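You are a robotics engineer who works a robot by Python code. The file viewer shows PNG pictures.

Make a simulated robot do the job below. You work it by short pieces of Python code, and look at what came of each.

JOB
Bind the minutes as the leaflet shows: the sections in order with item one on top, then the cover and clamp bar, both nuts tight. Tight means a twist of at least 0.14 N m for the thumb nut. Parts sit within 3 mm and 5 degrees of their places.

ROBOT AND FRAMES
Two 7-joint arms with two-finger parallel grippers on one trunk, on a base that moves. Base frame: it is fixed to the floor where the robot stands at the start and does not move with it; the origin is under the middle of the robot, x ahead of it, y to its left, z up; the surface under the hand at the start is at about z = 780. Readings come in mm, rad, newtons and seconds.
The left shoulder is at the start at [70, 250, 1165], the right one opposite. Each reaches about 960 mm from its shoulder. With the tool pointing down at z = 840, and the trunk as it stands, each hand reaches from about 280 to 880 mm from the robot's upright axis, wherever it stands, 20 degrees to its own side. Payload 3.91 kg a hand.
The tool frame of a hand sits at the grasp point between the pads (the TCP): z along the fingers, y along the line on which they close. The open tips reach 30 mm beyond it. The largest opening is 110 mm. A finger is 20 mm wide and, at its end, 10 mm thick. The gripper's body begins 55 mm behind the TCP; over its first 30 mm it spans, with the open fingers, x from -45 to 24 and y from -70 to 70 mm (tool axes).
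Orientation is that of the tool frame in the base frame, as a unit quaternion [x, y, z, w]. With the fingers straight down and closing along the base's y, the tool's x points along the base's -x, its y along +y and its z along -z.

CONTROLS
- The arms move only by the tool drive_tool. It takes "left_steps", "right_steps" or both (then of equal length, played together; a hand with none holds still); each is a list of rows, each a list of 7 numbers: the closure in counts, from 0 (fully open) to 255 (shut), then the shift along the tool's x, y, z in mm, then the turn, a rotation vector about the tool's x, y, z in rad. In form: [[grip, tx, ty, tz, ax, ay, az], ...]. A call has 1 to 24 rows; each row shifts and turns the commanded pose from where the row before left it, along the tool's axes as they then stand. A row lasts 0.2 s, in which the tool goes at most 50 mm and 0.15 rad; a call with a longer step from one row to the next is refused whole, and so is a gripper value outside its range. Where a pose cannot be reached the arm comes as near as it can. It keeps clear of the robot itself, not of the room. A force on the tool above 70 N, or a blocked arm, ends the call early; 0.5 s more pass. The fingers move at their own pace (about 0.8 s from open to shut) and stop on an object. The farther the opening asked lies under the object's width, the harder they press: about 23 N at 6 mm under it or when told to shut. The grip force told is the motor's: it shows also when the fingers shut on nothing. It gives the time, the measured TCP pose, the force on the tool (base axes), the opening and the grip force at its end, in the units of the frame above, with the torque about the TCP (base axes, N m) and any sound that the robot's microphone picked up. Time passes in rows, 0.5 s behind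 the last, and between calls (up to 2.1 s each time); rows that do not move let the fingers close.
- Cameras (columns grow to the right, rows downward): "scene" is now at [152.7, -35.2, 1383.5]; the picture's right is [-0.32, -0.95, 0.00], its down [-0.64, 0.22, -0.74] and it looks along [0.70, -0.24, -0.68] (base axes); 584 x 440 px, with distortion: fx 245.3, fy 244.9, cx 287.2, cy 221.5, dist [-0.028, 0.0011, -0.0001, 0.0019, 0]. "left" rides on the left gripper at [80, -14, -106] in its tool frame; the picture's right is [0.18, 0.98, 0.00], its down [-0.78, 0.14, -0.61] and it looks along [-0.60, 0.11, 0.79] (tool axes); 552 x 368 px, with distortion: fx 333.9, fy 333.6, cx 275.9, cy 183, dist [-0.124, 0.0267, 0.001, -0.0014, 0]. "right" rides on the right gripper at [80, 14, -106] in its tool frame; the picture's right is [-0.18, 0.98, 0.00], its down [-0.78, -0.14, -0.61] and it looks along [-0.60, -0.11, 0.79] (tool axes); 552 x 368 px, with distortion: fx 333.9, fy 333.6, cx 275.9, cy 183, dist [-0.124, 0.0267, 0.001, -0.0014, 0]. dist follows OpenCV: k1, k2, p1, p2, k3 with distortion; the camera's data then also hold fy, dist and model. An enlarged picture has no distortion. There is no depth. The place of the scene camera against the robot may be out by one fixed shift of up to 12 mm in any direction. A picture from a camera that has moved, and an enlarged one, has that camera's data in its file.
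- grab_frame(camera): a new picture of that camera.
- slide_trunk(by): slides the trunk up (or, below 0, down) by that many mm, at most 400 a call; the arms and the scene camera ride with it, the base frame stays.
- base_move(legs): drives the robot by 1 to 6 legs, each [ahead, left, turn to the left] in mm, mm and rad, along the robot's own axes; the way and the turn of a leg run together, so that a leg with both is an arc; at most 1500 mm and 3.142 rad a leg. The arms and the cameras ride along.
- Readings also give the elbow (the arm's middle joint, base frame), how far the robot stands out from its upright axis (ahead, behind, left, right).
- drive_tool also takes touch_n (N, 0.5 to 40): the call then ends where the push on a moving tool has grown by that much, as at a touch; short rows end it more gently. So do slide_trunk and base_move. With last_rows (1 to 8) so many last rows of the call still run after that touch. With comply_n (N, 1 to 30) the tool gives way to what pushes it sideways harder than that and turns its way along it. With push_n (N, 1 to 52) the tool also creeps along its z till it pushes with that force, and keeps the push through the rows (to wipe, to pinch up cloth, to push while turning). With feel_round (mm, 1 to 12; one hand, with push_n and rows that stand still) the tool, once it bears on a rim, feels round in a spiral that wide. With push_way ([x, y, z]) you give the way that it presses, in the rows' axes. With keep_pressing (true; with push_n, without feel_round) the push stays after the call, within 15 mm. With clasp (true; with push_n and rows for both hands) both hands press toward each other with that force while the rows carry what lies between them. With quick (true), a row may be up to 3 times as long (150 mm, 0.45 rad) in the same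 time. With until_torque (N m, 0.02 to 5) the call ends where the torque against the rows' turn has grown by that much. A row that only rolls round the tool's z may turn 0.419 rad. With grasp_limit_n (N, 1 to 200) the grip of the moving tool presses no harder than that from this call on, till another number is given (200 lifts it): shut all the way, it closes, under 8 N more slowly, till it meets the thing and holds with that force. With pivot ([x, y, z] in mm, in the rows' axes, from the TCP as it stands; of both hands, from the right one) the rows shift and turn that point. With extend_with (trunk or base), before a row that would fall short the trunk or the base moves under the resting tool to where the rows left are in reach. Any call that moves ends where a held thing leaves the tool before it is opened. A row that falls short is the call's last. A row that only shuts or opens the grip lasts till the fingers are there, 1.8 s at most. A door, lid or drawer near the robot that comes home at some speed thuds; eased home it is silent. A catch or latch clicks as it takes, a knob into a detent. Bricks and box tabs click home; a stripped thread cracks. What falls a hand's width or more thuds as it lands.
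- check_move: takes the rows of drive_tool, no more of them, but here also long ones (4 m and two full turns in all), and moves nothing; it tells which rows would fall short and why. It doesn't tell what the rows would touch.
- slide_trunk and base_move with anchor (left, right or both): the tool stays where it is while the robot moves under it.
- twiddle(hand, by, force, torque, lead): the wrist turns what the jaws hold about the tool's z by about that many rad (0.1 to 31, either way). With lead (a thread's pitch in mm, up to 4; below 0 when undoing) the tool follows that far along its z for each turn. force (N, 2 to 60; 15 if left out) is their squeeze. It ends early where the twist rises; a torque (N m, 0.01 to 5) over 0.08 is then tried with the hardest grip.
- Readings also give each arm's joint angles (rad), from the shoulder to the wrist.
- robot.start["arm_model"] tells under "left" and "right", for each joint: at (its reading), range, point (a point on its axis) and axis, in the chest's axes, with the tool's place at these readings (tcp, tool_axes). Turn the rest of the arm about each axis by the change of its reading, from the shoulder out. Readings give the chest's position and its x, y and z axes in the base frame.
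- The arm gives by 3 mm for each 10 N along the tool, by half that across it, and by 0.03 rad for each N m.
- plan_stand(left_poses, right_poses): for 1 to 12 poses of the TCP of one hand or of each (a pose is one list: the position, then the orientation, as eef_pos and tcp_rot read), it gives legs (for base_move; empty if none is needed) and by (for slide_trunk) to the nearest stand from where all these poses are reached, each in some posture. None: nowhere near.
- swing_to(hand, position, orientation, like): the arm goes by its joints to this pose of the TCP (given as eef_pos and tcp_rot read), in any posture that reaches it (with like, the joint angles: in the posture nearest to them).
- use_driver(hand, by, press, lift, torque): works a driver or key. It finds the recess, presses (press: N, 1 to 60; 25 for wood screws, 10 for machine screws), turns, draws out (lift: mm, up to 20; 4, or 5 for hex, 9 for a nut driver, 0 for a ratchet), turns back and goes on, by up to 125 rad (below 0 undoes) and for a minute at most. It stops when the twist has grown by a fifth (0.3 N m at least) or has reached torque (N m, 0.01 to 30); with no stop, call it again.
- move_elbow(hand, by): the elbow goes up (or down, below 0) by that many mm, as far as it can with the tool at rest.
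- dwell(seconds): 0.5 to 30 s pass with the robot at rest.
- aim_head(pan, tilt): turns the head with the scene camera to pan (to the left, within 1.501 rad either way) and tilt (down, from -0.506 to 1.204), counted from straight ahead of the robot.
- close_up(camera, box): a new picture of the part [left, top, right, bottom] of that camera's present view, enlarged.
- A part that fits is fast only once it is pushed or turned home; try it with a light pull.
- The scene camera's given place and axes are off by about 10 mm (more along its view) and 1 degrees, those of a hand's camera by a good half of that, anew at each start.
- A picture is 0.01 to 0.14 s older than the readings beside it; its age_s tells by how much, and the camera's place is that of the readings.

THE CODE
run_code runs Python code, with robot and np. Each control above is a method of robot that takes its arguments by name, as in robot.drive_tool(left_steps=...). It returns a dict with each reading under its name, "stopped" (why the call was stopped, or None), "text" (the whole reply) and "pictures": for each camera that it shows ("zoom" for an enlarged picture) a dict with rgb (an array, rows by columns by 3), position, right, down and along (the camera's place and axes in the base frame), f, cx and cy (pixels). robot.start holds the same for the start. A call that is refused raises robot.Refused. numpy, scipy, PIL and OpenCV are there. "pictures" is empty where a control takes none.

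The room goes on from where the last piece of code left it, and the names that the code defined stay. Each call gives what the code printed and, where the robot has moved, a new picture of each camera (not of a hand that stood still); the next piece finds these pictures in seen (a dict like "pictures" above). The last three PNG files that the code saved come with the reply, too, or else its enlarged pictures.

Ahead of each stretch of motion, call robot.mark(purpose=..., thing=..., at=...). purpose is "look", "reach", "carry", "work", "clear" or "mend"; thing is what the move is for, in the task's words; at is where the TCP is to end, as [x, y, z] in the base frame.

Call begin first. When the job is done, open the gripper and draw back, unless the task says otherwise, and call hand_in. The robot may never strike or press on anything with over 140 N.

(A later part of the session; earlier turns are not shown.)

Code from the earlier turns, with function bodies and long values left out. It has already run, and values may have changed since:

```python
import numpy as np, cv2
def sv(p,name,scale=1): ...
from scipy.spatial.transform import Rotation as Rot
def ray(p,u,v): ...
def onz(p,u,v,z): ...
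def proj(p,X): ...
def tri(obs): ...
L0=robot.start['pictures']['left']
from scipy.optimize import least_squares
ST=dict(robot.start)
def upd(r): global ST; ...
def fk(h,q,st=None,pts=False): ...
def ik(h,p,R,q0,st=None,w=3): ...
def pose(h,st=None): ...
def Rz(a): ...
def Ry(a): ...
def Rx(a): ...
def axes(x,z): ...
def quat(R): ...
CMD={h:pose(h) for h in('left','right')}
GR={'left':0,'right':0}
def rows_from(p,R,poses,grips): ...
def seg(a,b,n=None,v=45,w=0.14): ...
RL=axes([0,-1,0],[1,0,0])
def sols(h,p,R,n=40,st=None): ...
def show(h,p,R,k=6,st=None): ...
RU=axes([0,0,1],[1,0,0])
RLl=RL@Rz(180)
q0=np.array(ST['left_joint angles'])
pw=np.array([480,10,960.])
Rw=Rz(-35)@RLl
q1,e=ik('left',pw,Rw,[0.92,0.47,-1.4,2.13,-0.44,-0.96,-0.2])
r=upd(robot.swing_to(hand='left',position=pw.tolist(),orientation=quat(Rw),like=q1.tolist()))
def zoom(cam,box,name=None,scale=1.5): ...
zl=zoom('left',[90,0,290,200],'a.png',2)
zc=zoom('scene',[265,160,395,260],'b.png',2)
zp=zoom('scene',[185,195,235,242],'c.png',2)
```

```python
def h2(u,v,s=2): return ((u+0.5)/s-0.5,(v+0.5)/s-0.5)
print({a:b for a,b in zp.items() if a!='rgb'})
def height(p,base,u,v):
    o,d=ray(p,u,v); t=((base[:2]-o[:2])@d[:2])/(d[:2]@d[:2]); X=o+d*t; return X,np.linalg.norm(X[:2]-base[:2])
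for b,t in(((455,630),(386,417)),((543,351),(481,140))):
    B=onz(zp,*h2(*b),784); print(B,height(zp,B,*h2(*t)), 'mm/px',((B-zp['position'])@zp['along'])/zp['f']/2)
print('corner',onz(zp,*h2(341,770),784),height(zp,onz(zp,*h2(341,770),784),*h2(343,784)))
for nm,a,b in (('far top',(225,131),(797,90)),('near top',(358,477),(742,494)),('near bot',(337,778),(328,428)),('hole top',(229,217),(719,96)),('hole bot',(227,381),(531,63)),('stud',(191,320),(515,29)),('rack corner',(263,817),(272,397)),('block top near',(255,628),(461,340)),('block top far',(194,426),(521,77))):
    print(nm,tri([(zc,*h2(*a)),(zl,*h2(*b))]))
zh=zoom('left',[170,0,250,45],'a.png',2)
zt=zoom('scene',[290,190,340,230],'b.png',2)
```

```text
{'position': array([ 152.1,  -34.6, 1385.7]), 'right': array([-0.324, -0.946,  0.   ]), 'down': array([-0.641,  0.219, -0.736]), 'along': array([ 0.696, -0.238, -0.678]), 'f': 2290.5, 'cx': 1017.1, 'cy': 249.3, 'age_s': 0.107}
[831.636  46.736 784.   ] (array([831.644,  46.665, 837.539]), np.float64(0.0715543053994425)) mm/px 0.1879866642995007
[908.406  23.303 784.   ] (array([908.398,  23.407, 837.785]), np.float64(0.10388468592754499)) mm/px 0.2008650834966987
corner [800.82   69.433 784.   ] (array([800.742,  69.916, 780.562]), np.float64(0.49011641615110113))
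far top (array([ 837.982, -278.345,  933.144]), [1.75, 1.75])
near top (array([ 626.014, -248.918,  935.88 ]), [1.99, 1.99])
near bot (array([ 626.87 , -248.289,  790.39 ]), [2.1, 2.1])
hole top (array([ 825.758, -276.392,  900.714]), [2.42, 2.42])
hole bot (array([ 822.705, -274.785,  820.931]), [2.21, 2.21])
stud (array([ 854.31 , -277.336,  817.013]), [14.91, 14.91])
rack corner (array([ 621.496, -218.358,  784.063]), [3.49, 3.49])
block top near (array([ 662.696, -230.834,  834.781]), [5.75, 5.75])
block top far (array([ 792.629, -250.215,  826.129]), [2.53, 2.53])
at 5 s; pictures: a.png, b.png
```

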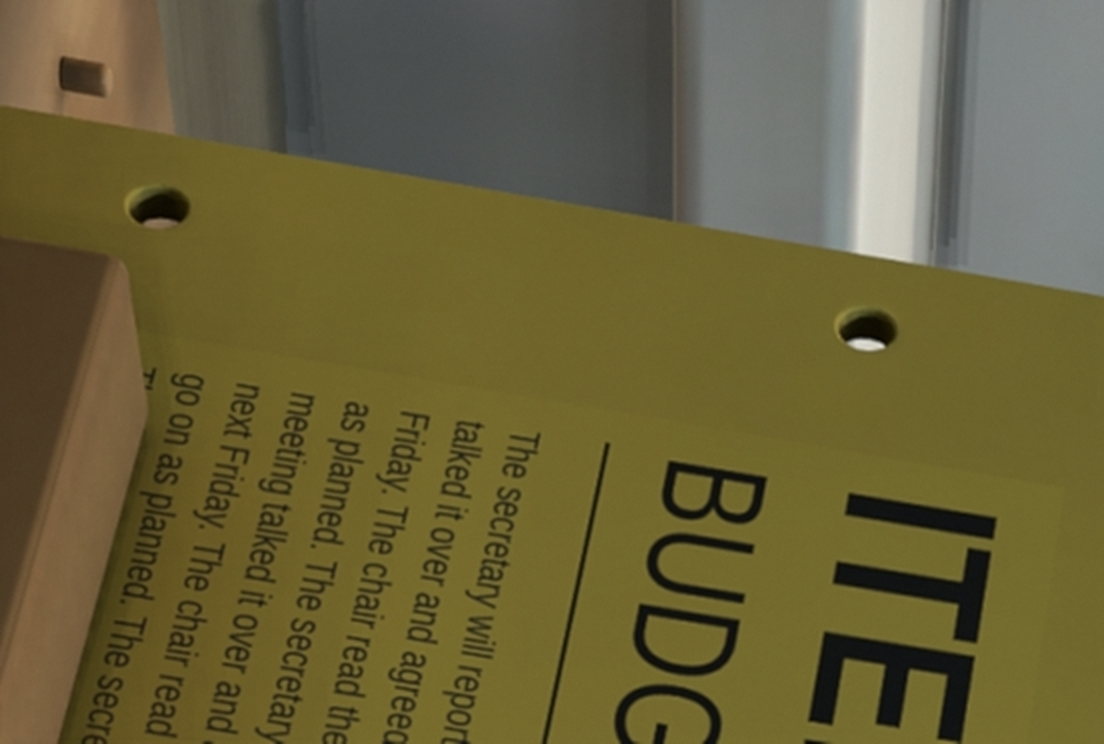

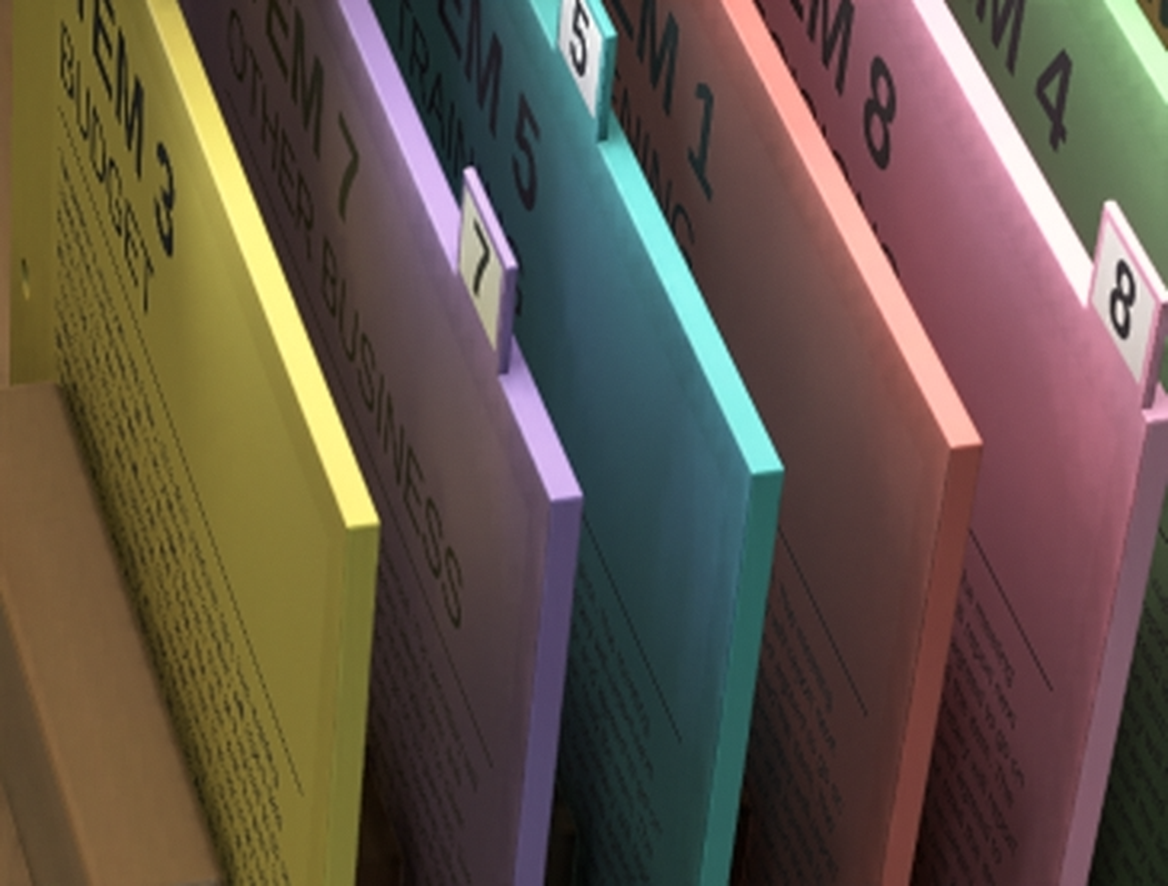

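```python
def totool(p,h,st=None):
    P,R=pose(h,st); q=dict(p)
    q['position']=R.T@(p['position']-P)
    for k in('right','down','along'): q[k]=R.T@p[k]
    return q
def onpl(p,u,v,n,c):
    o,d=ray(p,u,v); n=np.array(n,float); return o+d*(c-n@o)/(n@d)
Lf=robot.grab_frame(camera='left')['pictures']['left']; Lt=totool(Lf,'left'); print(Lt['position'],Lt['along'])
for q in((47,216),(490,261),(0,295),(520,335)): print(q,onz(Lt,*q,-55))
zg=zoom('scene',[135,235,245,345],'a.png',2)
zf1=zoom('left',[0,85,180,265],'b.png',2)
zf2=zoom('left',[360,125,540,305],'c.png',2)
```

```text
[  79.77   -14.509 -106.749] [-0.605  0.109  0.789]
(47, 216) [ 21.617 -56.738 -55.   ]
(490, 261) [ 24.774  51.732 -55.   ]
(0, 295) [-16.987 -81.982 -55.   ]
(520, 335) [-11.642  89.892 -55.   ]
at 5 s; pictures: a.png, b.png, c.png
```

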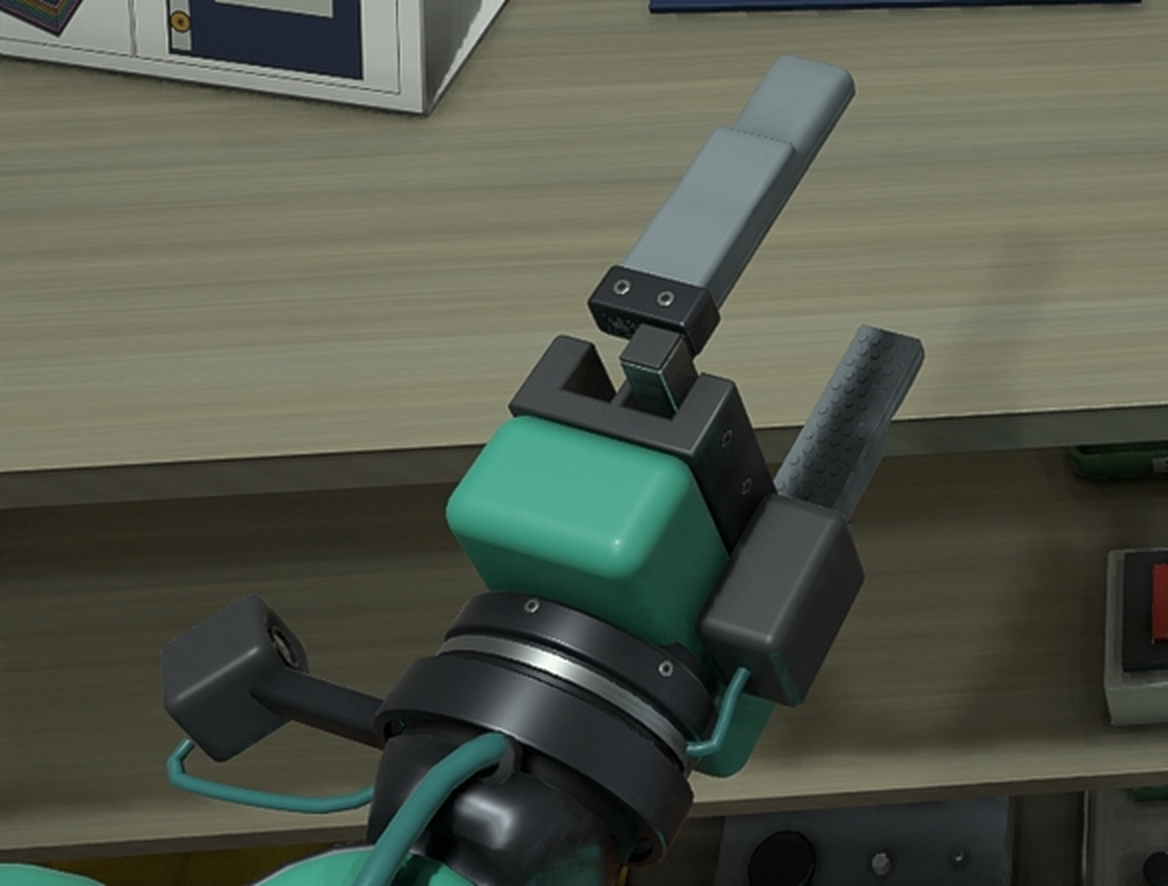

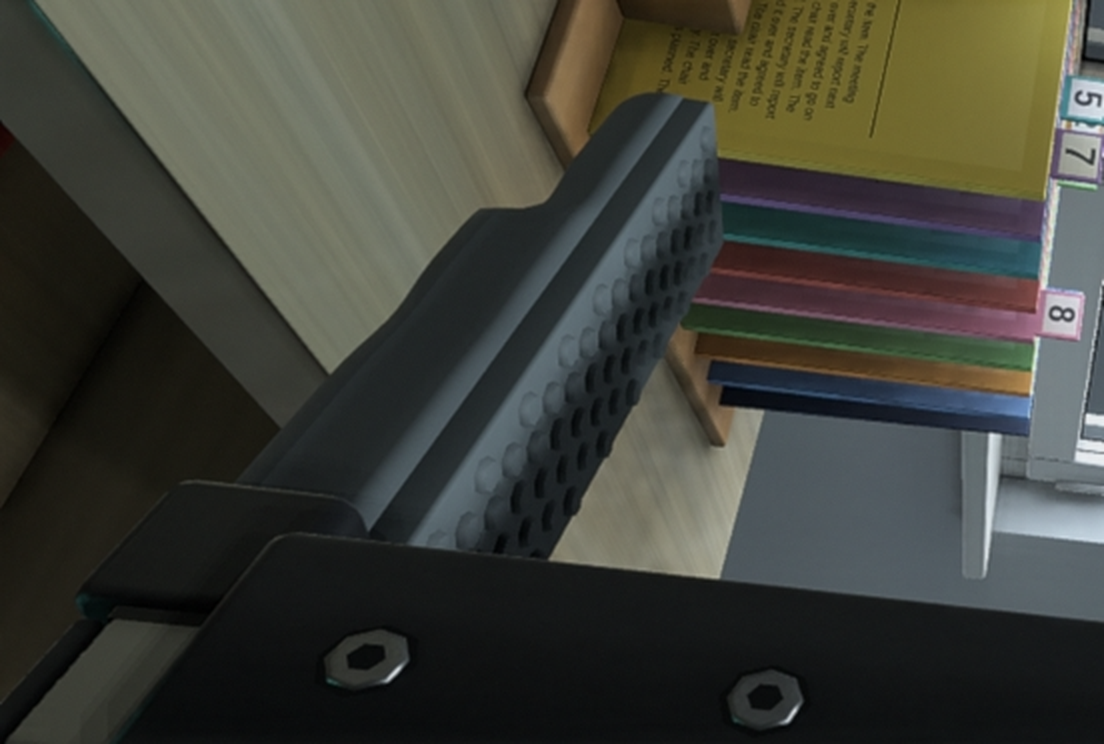

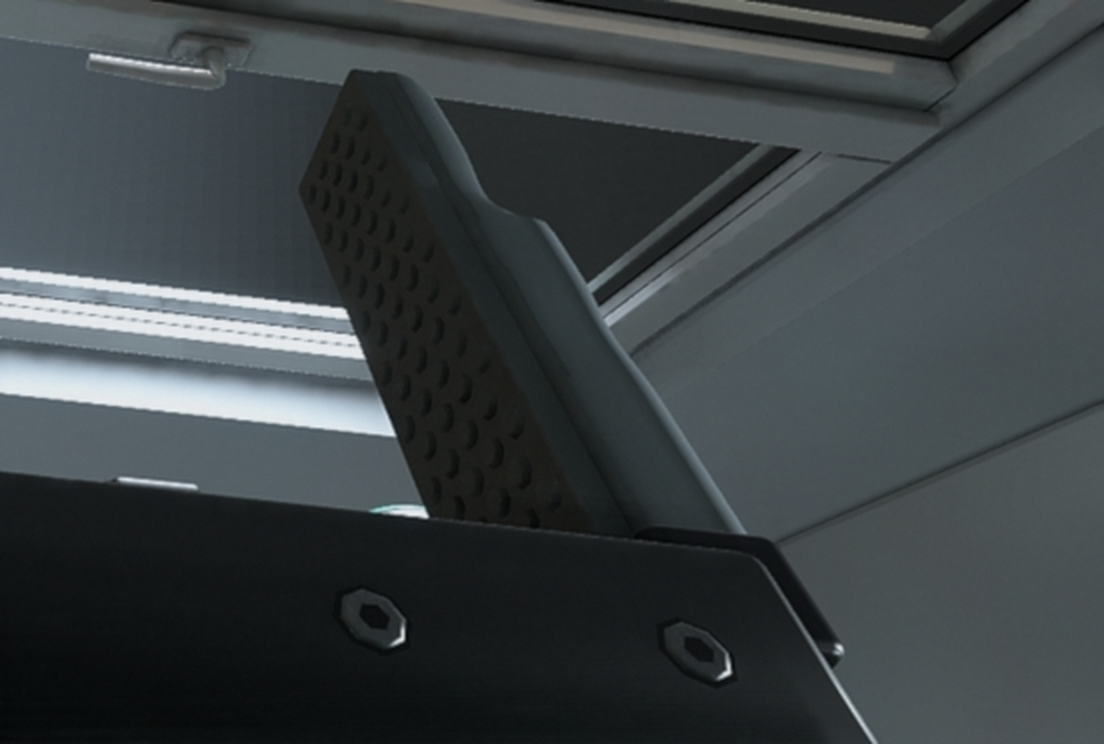

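```python
t1=totool(zf1,'left');t2=totool(zf2,'left');tg=totool(zg,'left')
for q in((710,101),(722,240)): print('in tip -',onz(t1,*h2(*q),30))
for q in((350,70),(300,187)): print('in tip +',onz(t2,*h2(*q),30))
for q in((635,96),(550,200),(480,210),(385,325),(245,478),(185,484),(80,600)): print('side -',q,onpl(t1,*h2(*q),[1,0,0],10))
for q in((405,75),(487,203),(540,220),(745,533),(770,540)): print('side +',q,onpl(t2,*h2(*q),[1,0,0],10))
print('rail top',[onpl(tg,*h2(*q),[0,1,0],54) for q in((560,336),(733,379),(510,408),(692,455))])
print('green top',[onpl(tg,*h2(*q),[0,1,0],54) for q in((513,420),(688,463),(450,508),(620,548))])
print('cam',[onpl(tg,*h2(*q),[0,1,0],0) for q in((162,655),(255,597),(222,760))])
# sheets: near top corner (left face, right face) and foot
tops=[(363,477),(443,464),(523,456),(602,445),(682,433),(758,425)]
feet=[(343,778),(414,767),(484,757),(554,745),(622,736),(691,724),(759,714),(826,703),(891,694)]
far=[(230,131),(298,124),(365,117),(431,109),(497,103),(561,96),(625,89),(688,82),(738,77)]
print('tops',np.array([onz(zc,*h2(*q),935) for q in tops]))
print('feet',np.array([onz(zc,*h2(*q),787) for q in feet]))
print('far',np.array([onz(zc,*h2(*q),935) for q in far]))
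pp=np.array([505,-340,875.]);Rp=Rz(-8)@RU
q1,e=ik('right',pp,Rp,[0.8,1.1,-1.45,2.1,-0.8,-1.1,-1.1]); print(q1,e)
q0=np.array(ST['right_joint angles'])
for t in np.linspace(0,1,9):
    p,R,P=fk('right',q0+(q1-q0)*t,pts=True); print(p.round(),R[:,2],P[3].round(),P[5].round())
```

```text
in tip - [  9.461 -57.904  30.   ]
in tip - [ -9.224 -57.389  30.   ]
in tip + [10.867 52.284 30.   ]
in tip + [-7.306 52.586 30.   ]
side - (635, 96) [ 10.    -65.347  27.231]
side - (550, 200) [ 10.    -65.28    2.955]
side - (480, 210) [ 10.    -70.311  -0.65 ]
side - (385, 325) [ 10.    -69.692 -19.953]
side - (245, 478) [ 10.    -69.894 -39.319]
side - (185, 484) [ 10.    -73.116 -40.611]
side - (80, 600) [ 10.    -72.855 -51.604]
side + (405, 75) [10.    60.86  32.816]
side + (487, 203) [10.    61.624  5.332]
side + (540, 220) [10.    67.164  3.51 ]
side + (745, 533) [ 10.     67.453 -39.539]
side + (770, 540) [ 10.     69.474 -39.975]
rail top [array([ 21.225,  54.   , -50.128]), array([-22.224,  54.   , -49.023]), array([ 21.028,  54.   , -69.594]), array([-23.451,  54.   , -68.483])]
green top [array([ 18.621,  54.   , -72.014]), array([-23.641,  54.   , -70.439]), array([ 18.868,  54.   , -94.121]), array([-20.507,  54.   , -91.931])]
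cam [array([  94.167,    0.   , -122.833]), array([  83.468,   -0.   , -105.122]), array([  64.606,   -0.   , -138.786])]
tops [[ 629.154 -250.772  935.   ]
 [ 626.771 -277.49   935.   ]
 [ 622.077 -303.512  935.   ]
 [ 618.812 -330.129  935.   ]
 [ 615.859 -357.612  935.   ]
 [ 611.464 -383.168  935.   ]]
feet [[ 631.544 -251.727  787.   ]
 [ 628.07  -278.445  787.   ]
 [ 624.228 -304.876  787.   ]
 [ 621.256 -331.983  787.   ]
 [ 617.133 -357.99   787.   ]
 [ 614.215 -385.299  787.   ]
 [ 610.476 -412.04   787.   ]
 [ 607.281 -438.944  787.   ]
 [ 603.387 -464.832  787.   ]]
far [[ 837.161 -278.81   935.   ]
 [ 833.379 -305.668  935.   ]
 [ 829.69  -332.396  935.   ]
 [ 826.783 -359.288  935.   ]
 [ 822.468 -385.83   935.   ]
 [ 819.065 -412.159  935.   ]
 [ 815.631 -438.728  935.   ]
 [ 812.295 -465.163  935.   ]
 [ 809.242 -486.102  935.   ]]
[ 0.662  1.194 -1.525  2.194 -0.894 -1.328 -1.143] 0.012461044646946317
[ 449. -358. 1027.] [ 0.002  0.001 -1.   ] [ 217. -610. 1074.] [ 449. -358. 1217.]
[ 464. -284.  991.] [ 0.053  0.334 -0.941] [ 213. -610. 1069.] [ 454. -347. 1170.]
[ 473. -219.  976.] [ 0.11   0.625 -0.773] [ 209. -610. 1063.] [ 452. -338. 1123.]
[ 485. -174.  975.] [ 0.216  0.818 -0.533] [ 204. -611. 1058.] [ 444. -330. 1076.]
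[ 504. -157.  976.] [ 0.39   0.877 -0.283] [ 198. -611. 1053.] [ 430. -323. 1030.]
[ 526. -169.  970.] [ 0.611  0.787 -0.085] [ 192. -612. 1049.] [ 410. -319.  986.]
[ 541. -209.  949.] [0.828 0.561 0.02 ] [ 186. -612. 1044.] [ 384. -315.  945.]
[ 537. -269.  914.] [0.972 0.235 0.034] [ 179. -613. 1040.] [ 353. -314.  908.]
[ 505. -340.  875.] [ 0.99  -0.139 -0.   ] [ 173. -614. 1037.] [ 317. -314.  875.]
at 5 s; pictures: none, as the robot has not moved
```

```python
HD=-7.7
Rp=Rz(HD)@RU; ax=Rp[:,2]
edge8=np.array([616.5,-357.8,868.])
pp=edge8-ax*140+np.array([0,0,55])
q1,e=ik('right',pp,Rp,[0.8,1.1,-1.45,2.1,-0.8,-1.1,-1.1]); print(pp,q1,e)
robot.mark(purpose='reach',thing='section item 8',at=(edge8-ax*6).tolist())
r=upd(robot.swing_to(hand='right',position=pp.tolist(),orientation=quat(Rp),like=q1.tolist())); print(r['text'])
CMD['right']=(pp,Rp)
Ropen=robot.grab_frame(camera='right')['pictures']['right']; STopen=dict(ST)
zr1=zoom('right',[10,100,190,280]); zr2=zoom('right',[360,70,540,250])
Sa=robot.grab_frame(camera='scene')['pictures']['scene']
def g_of(w): return float(np.clip(255*(1-w/110.),0,255))
def drive(left=None,right=None,gl=None,gr=None,verbose=True,**kw):
    a={}
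    for h,P,g in(('left',left,gl),('right',right,gr)):
        if P is None: continue
        if g is None: g=GR[h]
        G=list(g) if hasattr(g,'__len__') else [g]*len(P)
        a[h+'_steps']=rows_from(*CMD[h],P,G)
    r=upd(robot.drive_tool(**a,**kw))
    for h,P in(('left',left),('right',right)):
        if P is None: continue
        GR[h]=a[h+'_steps'][-1][0]
        p,R=pose(h)
        if r['stopped'] is None and not kw.get('push_n') and not kw.get('comply_n'): CMD[h]=P[-1]
        else: CMD[h]=(p,R)
        if verbose: print(h,'t',r['time_s'],'stop',r['stopped'],'pos',p,'err',p-P[-1][0],'rot err',np.degrees(Rot.from_matrix(R@P[-1][1].T).as_rotvec()).round(2),'F',r[h+'_force'],'T',r[h+'_ft_torque'],'w',r[h+'_grip_width'],r[h+'_finger_force'],'q',r[h+'_joint angles'])
    ex=[l for l in r['text'].split('\n') if not l.split(':')[0] in robot.start]
    if ex and verbose: print('  >>',ex)
    return r
sv(zr1,'a.png');sv(zr2,'b.png')
```

```text
[ 477.762 -339.042  923.   ] [ 0.686  1.286 -1.52   2.351 -0.854 -1.355 -1.203] 0.016231426355134193
time_s: 10.5
left_eef_pos: [480.4, 9.4, 960.1]
left_tcp_rot: [0.628, 0.323, 0.327, 0.627]
left_force: [-0.3, -0.1, 0.0]
left_ft_torque: [0.0, -0.04, 0.01]
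left_grip_width: 109.9
left_finger_force: 0.0
left_joint angles: [1.283, 0.628, -1.988, 2.307, -0.686, -1.204, 0.262]
left_elbow: [390.7, 469.0, 1061.2]
right_eef_pos: [478.2, -339.0, 922.7]
right_tcp_rot: [0.707, -0.046, 0.704, 0.049]
right_force: [0.3, 0.5, -0.7]
right_ft_torque: [-0.02, -0.04, 0.05]
right_grip_width: 110.1
right_finger_force: 0.0
right_joint angles: [0.635, 1.288, -1.463, 2.363, -0.853, -1.347, -1.225]
right_elbow: [150.3, -624.8, 1062.5]
trunk travel left (down, up): [-600.0, 340.0]
robot x, y, heading: [1.1, 3.6, 0.003]
stands out: [516.0, 290.0, 549.0, 701.0]
chest position: [2.7, 0.3, 1164.5]
chest axes: [[1.0, 0.0, -0.0028], [0.0, 1.0, 0.0008], [0.0028, -0.0008, 1.0]]
head pan, tilt: [-0.33, 0.742]
at 10 s; pictures: scene, right, a.png, b.png
```

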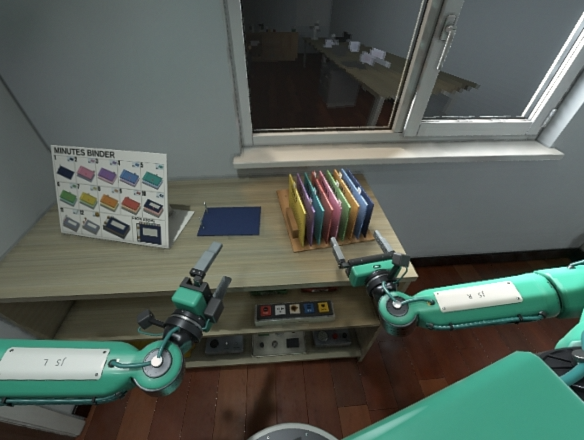

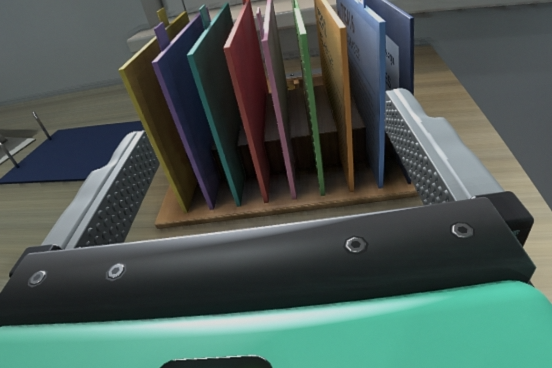

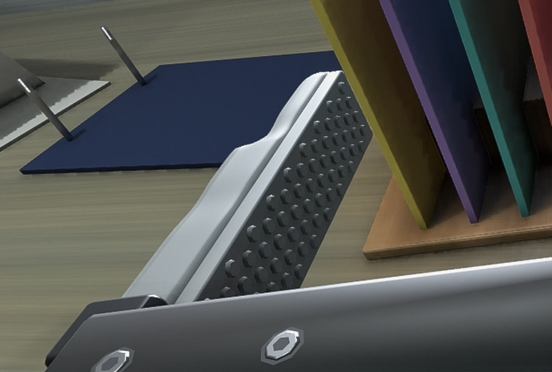

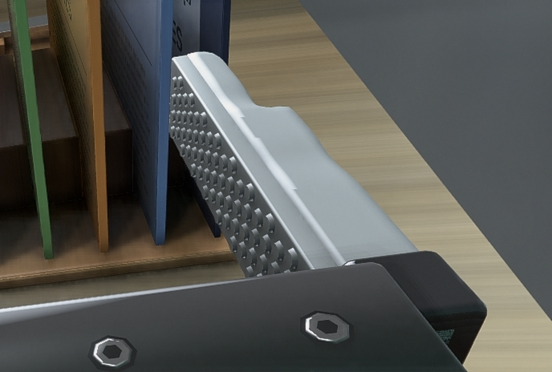

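```python
STa=dict(ST)
ra=zoom('right',[0,100,90,190],'a.png',2)
rb=zoom('right',[260,50,340,110],'b.png',2)
rc=zoom('right',[110,0,440,235],'c.png',2)
```

```text
at 10 s; pictures: a.png, b.png, c.png
```

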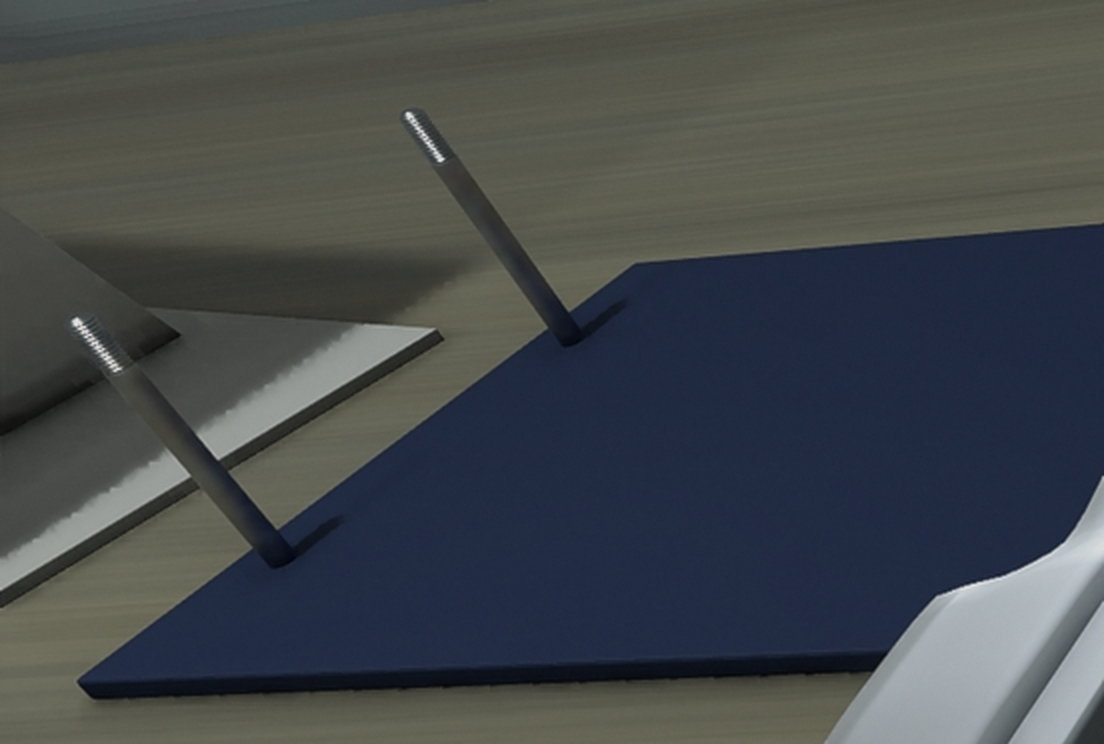

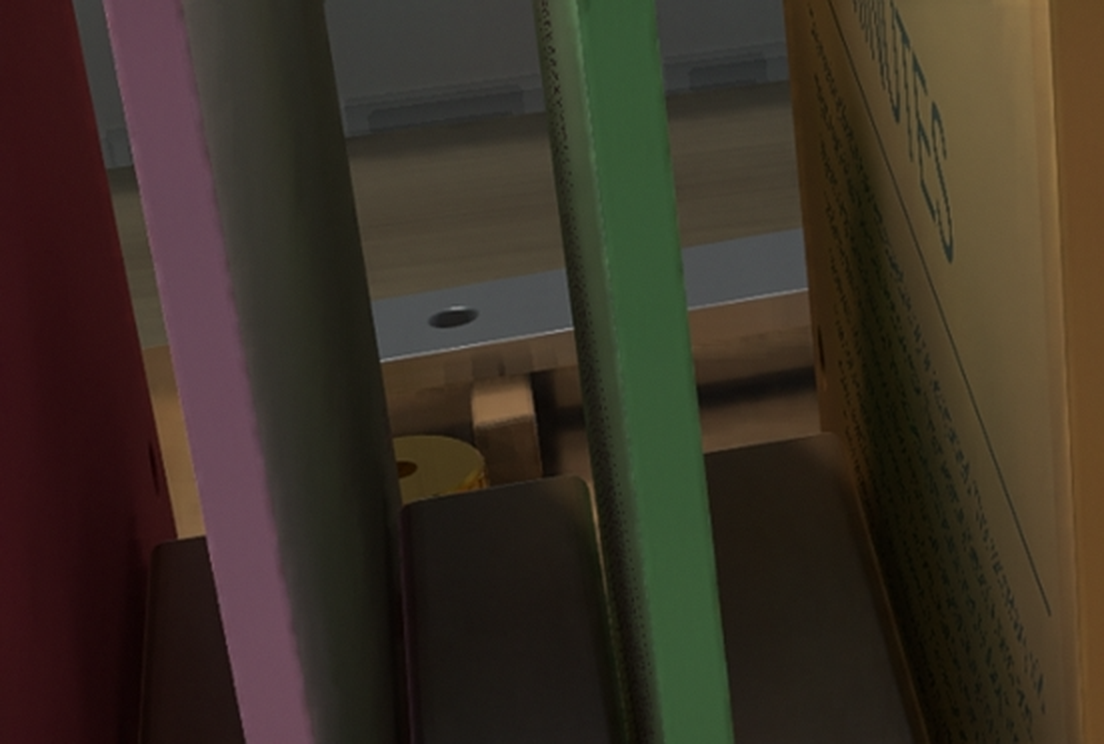

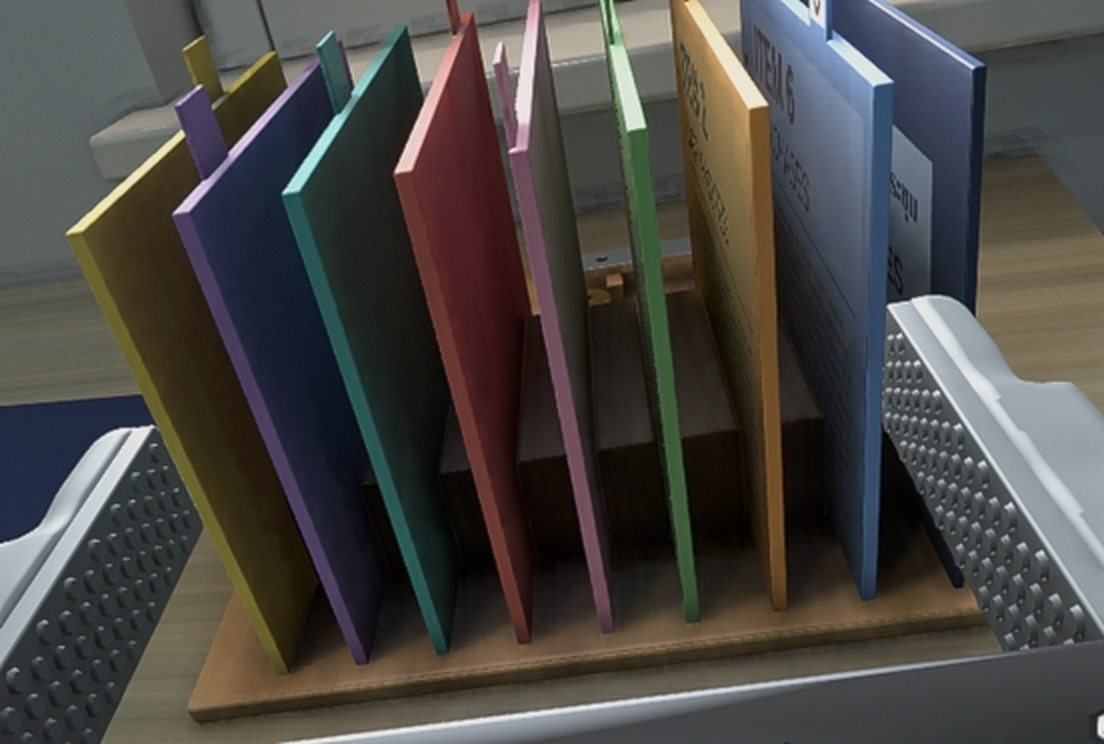

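```python
sa=zoom('scene',[280,160,400,260],'a.png',2)
sb=zoom('scene',[320,222,420,300],'b.png',2)
sc=zoom('scene',[188,192,268,245],'c.png',2)
```

```text
at 10 s; pictures: a.png, b.png, c.png
```

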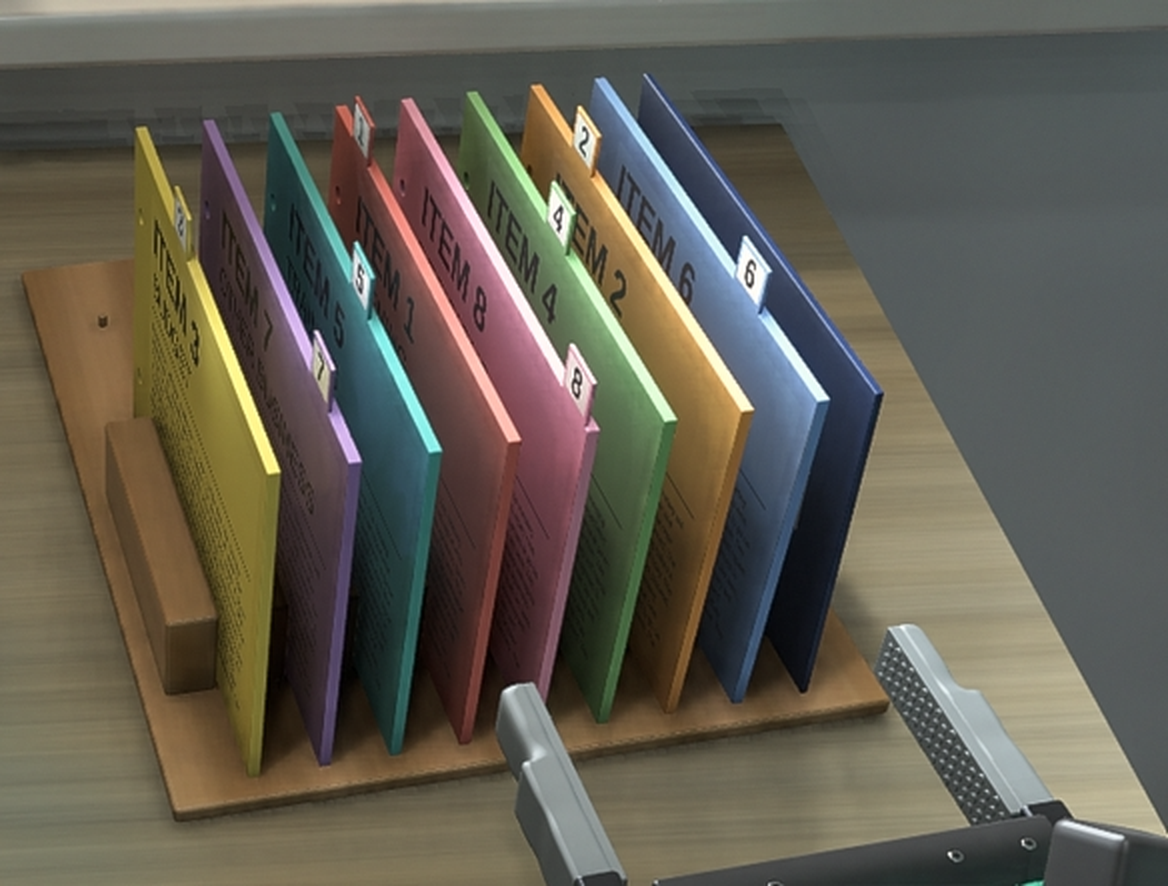

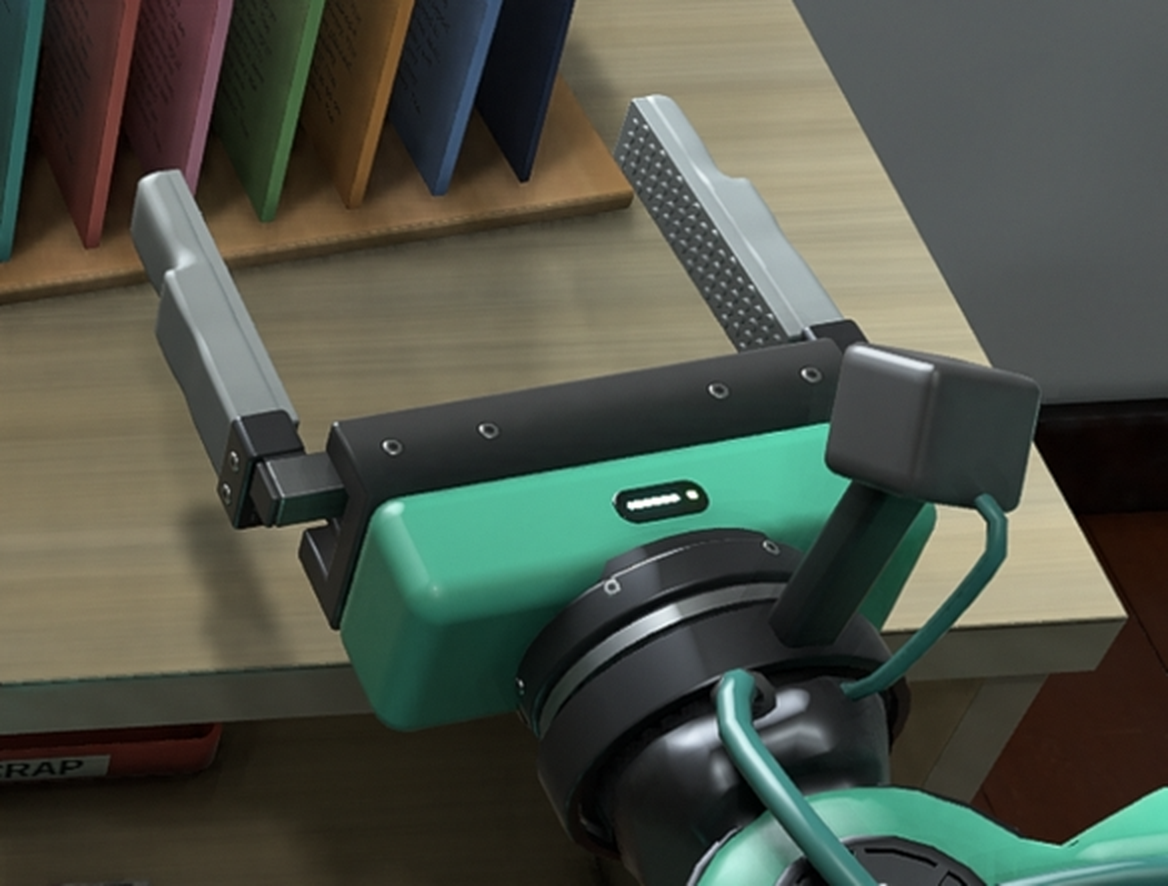

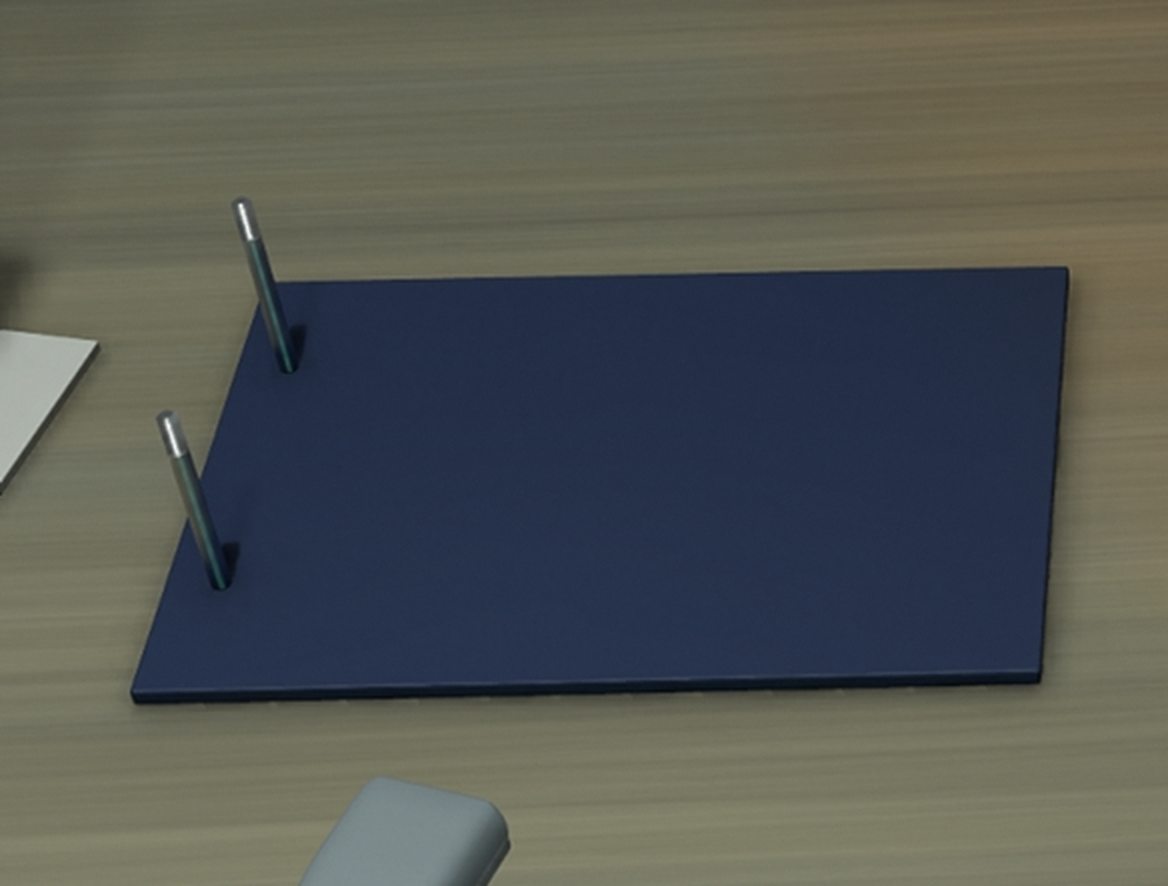

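```python
CAL={c:np.zeros(6) for c in('scene','left','right')}
def cc(p,cam,cal=None):
    x=(cal or CAL)[cam]
    B=np.stack([p['right'],p['down'],p['along']],1); U,_,V=np.linalg.svd(B); B=U@V
    q=dict(p); q['position']=np.array(p['position'])+B@x[:3]
    B2=B@Rot.from_rotvec(x[3:]).as_matrix()
    q['right'],q['down'],q['along']=B2.T
    return q
OBS=[]  # (cam,pic,u,v,name,sigma px, tool pose or None)
def ob(cam,p,name,u,v,s=2,sig=1.0,tool=None):
    if s!=1: u,v=h2(u,v,s)
    OBS.append((cam,{k:w for k,w in p.items() if k!='rgb'},u,v,name,sig,tool))
N=['3','7','5','1','8','4','2','6','C']
for n,q in zip(N,[(273,473),(353,462),(434,452),(514,443),(592,430),(669,422),(746,412),(822,402),(879,392)]): ob('scene',sa,'t'+n,*q)
for n,q in zip(N,[(73,235),(180,215),(290,194),(403,174),(518,151),(636,129),(758,107),(882,83),(979,68)]): ob('right',rc,'t'+n,*q)
for n,q in zip(N,[(254,774),(324,764),(395,753),(464,743),None,(602,722),(669,712),(737,702),(803,691)]):
    if q: ob('scene',sa,'f'+n,*q)
ob('scene',zc,'f8',622,736)
for n,q in zip(N,[(283,672),(362,663),(442,653),(523,642),(606,631),(692,621),(779,610),(868,599),(959,587)]): ob('right',rc,'f'+n,*q)
for n,a,b in(('pnb',(220,584),(280,557)),('pfb',(289,368),(569,338)),('pnt',(166,416),(78,322)),('pft',(241,203),(411,114)),('NL',(132,690),(79,680)),('leaf',(97,341),(437,329))):
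    ob('scene',sc,n,*a);ob('right',ra,n,*b,sig=1.5)
ob('scene',sc,'NR',1041,668);ob('scene',sc,'FR',1068,267);ob('right',ra,'FL',637,263);ob('scene',sc,'FL',267,283,sig=2)
ob('left',L0,'NR',151,174,1,1.0);ob('left',L0,'NL',279,219.5,1,1.0)
for n,a,b in (('y_ft',(225,131),(797,90)),('y_nt',(358,477),(742,494)),('y_h1',(229,217),(719,96)),('y_h2',(227,381),(531,63)),('rk',(263,817),(272,397))):
    ob('scene',zc,n,*a);ob('left',zl,n,*b)
ob('right',rc,'y_nt',66,236);ob('right',rc,'rk',189,711)
TR=pose('right',STa);TL=pose('left',STa)
for n,a,b,c in zip(('s0','s1','s2','s3'),[(392,446),(488,430),(717,390),(811,374)],[(37,278),(115,271),(356,244),(462,230.5)],[(69,247),(166,259),(393,281.5),(471,287)]):
    ob('scene',sb,n,*a,tool=TR);ob('right',Ropen,n,*b,1,0.7,tool=TR);ob('left',Lf,n,*c,1,0.7,tool=(pose('left',{'left_eef_pos':[480.6,9.7,960.5],'left_tcp_rot':[0.628,0.323,0.327,0.627]})))
TL1=pose('left',{'left_eef_pos':[480.6,9.7,960.5],'left_tcp_rot':[0.628,0.323,0.327,0.627]})
ob('left',zf1,'k--',722,240,tool=TL1,sig=2);ob('left',zf1,'k+-',710,101,tool=TL1,sig=2);ob('left',zf2,'k++',350,70,tool=TL1,sig=2);ob('left',zf2,'k-+',300,187,tool=TL1,sig=2)
ob('right',zr1,'k+-',341,72,1.5,2,TR) if False else None
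ob('right',rc,'k+-',155,427,tool=TR,sig=1.5);ob('right',rc,'k++',888,305,tool=TR,sig=1.5)
ob('scene',sb,'k++',633,99,tool=TR,sig=1.5);ob('scene',sb,'k-+',615,153,tool=TR,sig=1.5);ob('scene',sb,'k+-',180,171,tool=TR,sig=1.5)
ob('scene',zg,'k+-',862,326,tool=TL1,sig=2);ob('scene',zg,'k--',921,339,tool=TL1,sig=2)
PTS={}
def toolpt(n,g):
    if n[0]=='s': return np.array([g[0],[-g[2],-g[3],g[3],g[2]][int(n[1])],g[1]])
    return np.array([(1 if n[1]=='+' else -1)*g[4],(1 if n[2]=='+' else -1)*g[5],g[6]])
GP=np.array([22,-63,46,26,9.3,55,30.])
def bundle(extra=None,verbose=True):
    global GP
    names=sorted({o[4] for o in OBS if o[6] is None})
    for n in names:
        if n not in PTS:
            oo=[(cc(o[1],o[0]),o[2],o[3]) for o in OBS if o[4]==n]
            PTS[n]=tri(oo)[0] if len(oo)>1 else onz(*oo[0],784)
    x0=np.r_[CAL['scene'],CAL['left'],CAL['right'],GP,np.concatenate([PTS[n] for n in names])]
    def unp(x): return {'scene':x[:6],'left':x[6:12],'right':x[12:18]},x[18:25],{n:x[25+3*i:28+3*i] for i,n in enumerate(names)}
    def f(x):
        cal,g,P=unp(x);r=[];cache={}
        for cam,p,u,v,n,sig,tool in OBS:
            key=(cam,tuple(p['position']),p['f'],p['cx'],p['cy'])
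            if key not in cache: cache[key]=cc(p,cam,cal)
            X=P[n] if tool is None else tool[0]+tool[1]@toolpt(n,g)
            d=(X-p['position'])@p['along']
            s=np.hypot(sig*0.7,0.2*p['f']/d)
            r+=list((proj(cache[key],X)-[u,v])/s)
        r+=list(cal['scene']/[8,8,10,.015,.015,.015])+list(cal['left']/[3,3,4,.009,.009,.009])+list(cal['right']/[3,3,4,.009,.009,.009])
        r+=[(g[4]-9.3)/.5,(g[5]-55)/.4,(g[6]-30)/.5]
        r+=list((P['pnb'][:2]-P['pnt'][:2])/.2)+list((P['pfb'][:2]-P['pft'][:2])/.2)+[(P['pnt'][2]-P['pft'][2])/.2,(np.linalg.norm(P['pnb']-P['pfb'])-80)/.2,(np.linalg.norm(P['y_h1']-P['y_h2'])-80)/.3]
        r+=[(P[n][2]-P['pnb'][2])/.2 for n in('pfb','NL','NR','FL','FR')]
        r+=[(P['f'+n][2]-P['f8'][2])/.3 for n in N if n!='8']+[(P['t'+n][2]-P['t8'][2])/.3 for n in N[:8] if n!='8']+[(P['rk'][2]-P['f8'][2])/.5]
        r+=[(P['t'+n][2]-P['f'+n][2]-148)/1. for n in N[:8]]
        if extra: r+=extra(P,cal,g)
        return np.array(r)
    s=least_squares(f,x0,x_scale='jac',loss='soft_l1')
    cal,GP,P=unp(s.x);CAL.update(cal);PTS.update(P)
    if verbose:
        print('cost',s.cost,len(s.fun)); 
        for c in CAL: print(c,CAL[c][:3],np.degrees(CAL[c][3:]))
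        print(GP)
        rr=s.fun[:2*len(OBS)].reshape(-1,2)
        print([(o[0],o[4],r.round(1)) for o,r in zip(OBS,rr) if np.linalg.norm(r)>2])
    return s
s=bundle()
for n in PTS: print(n,PTS[n])
```

```text
cost 33.496810403557134 235
scene [-0.223  0.107 -9.659] [-0.371  0.083  0.235]
left [ 2.962  0.303 -1.59 ] [-0.509 -0.299  0.644]
right [5.58  6.044 3.27 ] [-0.608  0.089 -0.125]
[ 23.073 -64.44   45.672  25.124   9.251  55.648  29.238]
[('left', 'NR', array([-3.4,  0.1])), ('left', 'NL', array([0.7, 2.6])), ('left', 'rk', array([ 2. , -0.2]))]
FL [938.56  26.62 784.26]
FR [ 874.777 -176.129  784.339]
NL [795.151  72.178 784.305]
NR [ 731.733 -132.015  784.332]
f1 [ 611.791 -328.934  787.448]
f2 [ 600.387 -409.404  787.393]
f3 [ 623.301 -249.018  787.497]
f4 [ 604.143 -382.674  787.427]
f5 [ 615.46  -302.412  787.454]
f6 [ 596.41  -436.358  787.4  ]
f7 [ 619.272 -275.587  787.445]
f8 [ 607.994 -355.699  787.415]
fC [ 592.947 -463.399  787.386]
leaf [932.635  72.498 781.515]
pfb [901.742  25.471 784.382]
pft [901.776  25.404 838.503]
pnb [825.441  49.523 784.339]
pnt [825.461  49.461 838.512]
rk [ 616.851 -216.313  785.381]
t1 [ 610.367 -329.324  935.136]
t2 [ 599.395 -409.228  935.207]
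t3 [ 621.968 -249.057  935.187]
t4 [ 603.327 -382.552  935.223]
t5 [ 614.723 -302.556  935.173]
t6 [ 595.665 -435.72   935.281]
t7 [ 618.68  -275.66   935.131]
t8 [ 607.703 -356.15   935.191]
tC [ 594.461 -456.856  934.462]
y_ft [ 828.529 -275.601  936.141]
y_h1 [ 816.445 -273.337  904.041]
y_h2 [ 814.145 -271.63   824.126]
y_nt [ 620.901 -247.818  935.958]
at 10 s; pictures: none, as the robot has not moved
```

```python
HD=-8.0
Rp=Rz(HD)@RU; ax=Rp[:,2]; ZG=864.
def edge(n):
    a,b=PTS['f'+n],PTS['t'+n]; return a+(b-a)*(ZG-a[2])/(b[2]-a[2])
E={n:edge(n) for n in N}
pre=E['8']-ax*48
drive(right=seg(CMD['right'],(pre,Rp),n=5),gr=g_of(13))
rd=zoom('right',[190,60,350,230],'a.png',2)
p=cc(rd,'right'); print((proj(p,[E['8'],PTS['f8'],E['8']+[0,0,30]])+.5)*2)
P,R=pose('right'); w=ST['right_grip_width']
print((proj(p,[P+R@[9.25,s*(w/2+.6),29.3] for s in(-1,1)])+.5)*2)
```

```text
right t 11.9 stop None pos [ 559.5 -349.8  863.5] err [-0.81  -0.548 -0.5  ] rot err [0.1  0.24 0.3 ] F [1.0, -0.2, -0.8] T [0.0, 0.01, 0.02] w 12.5 0.1 q [0.661, 1.141, -1.422, 2.068, -0.846, -1.208, -1.143]
  >> ["right joints allow a turn about the tool's z of: [6.283, -1.92]"]
[[537.197 213.769]
 [634.071 676.683]
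 [481.612 -47.507]]
[[455.899 231.726]
 [586.279 210.338]]
at 12 s; pictures: scene, right, a.png
```

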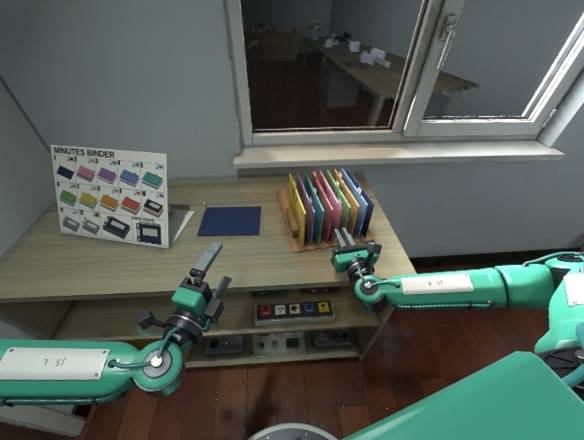

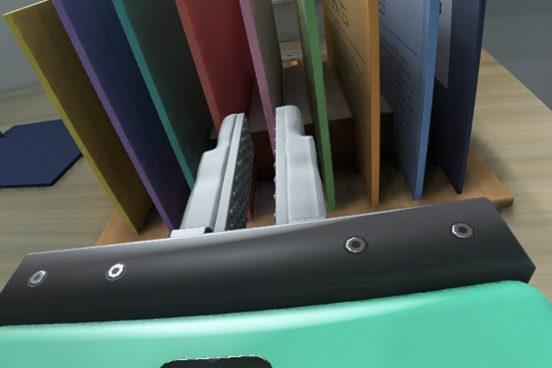

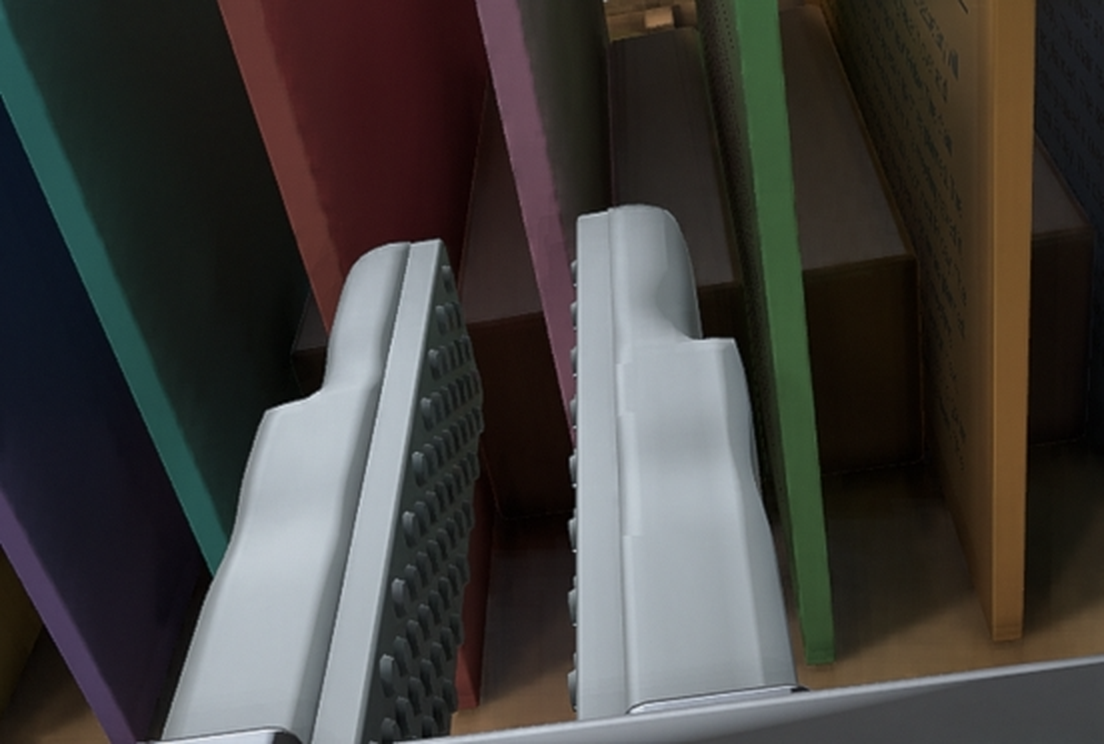

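```python
g8=E['8']+np.array([0,-0.4,0])
drive(right=seg(CMD['right'],(g8,Rp),n=3))
r=drive(right=[CMD['right']],gr=255)
```

```text
right t 12.9 stop None pos [ 607.8 -357.1  863.2] err [-0.043 -0.768 -0.8  ] rot err [0.02 0.24 0.38] F [0.3, 0.0, -0.1] T [-0.05, 0.03, 0.02] w 12.5 0.1 q [0.742, 1.096, -1.421, 1.96, -0.789, -1.129, -1.14]
  >> ["right joints allow a turn about the tool's z of: [6.283, -2.094]"]
right t 13.4 stop None pos [ 608.  -357.1  863.1] err [ 0.157 -0.768 -0.9  ] rot err [-0.    0.   -0.28] F [-0.5, -0.5, -0.4] T [-0.06, -0.11, -0.1] w 4.3 23.1 q [0.74, 1.091, -1.419, 1.957, -0.794, -1.14, -1.141]
  >> ['left_mean force: [0.17, 0.0, -0.14]', 'right_mean force: [-0.04, -0.18, 0.35]', "right joints allow a turn about the tool's z of: [6.283, -2.094]"]
at 13 s; pictures: scene, right
```

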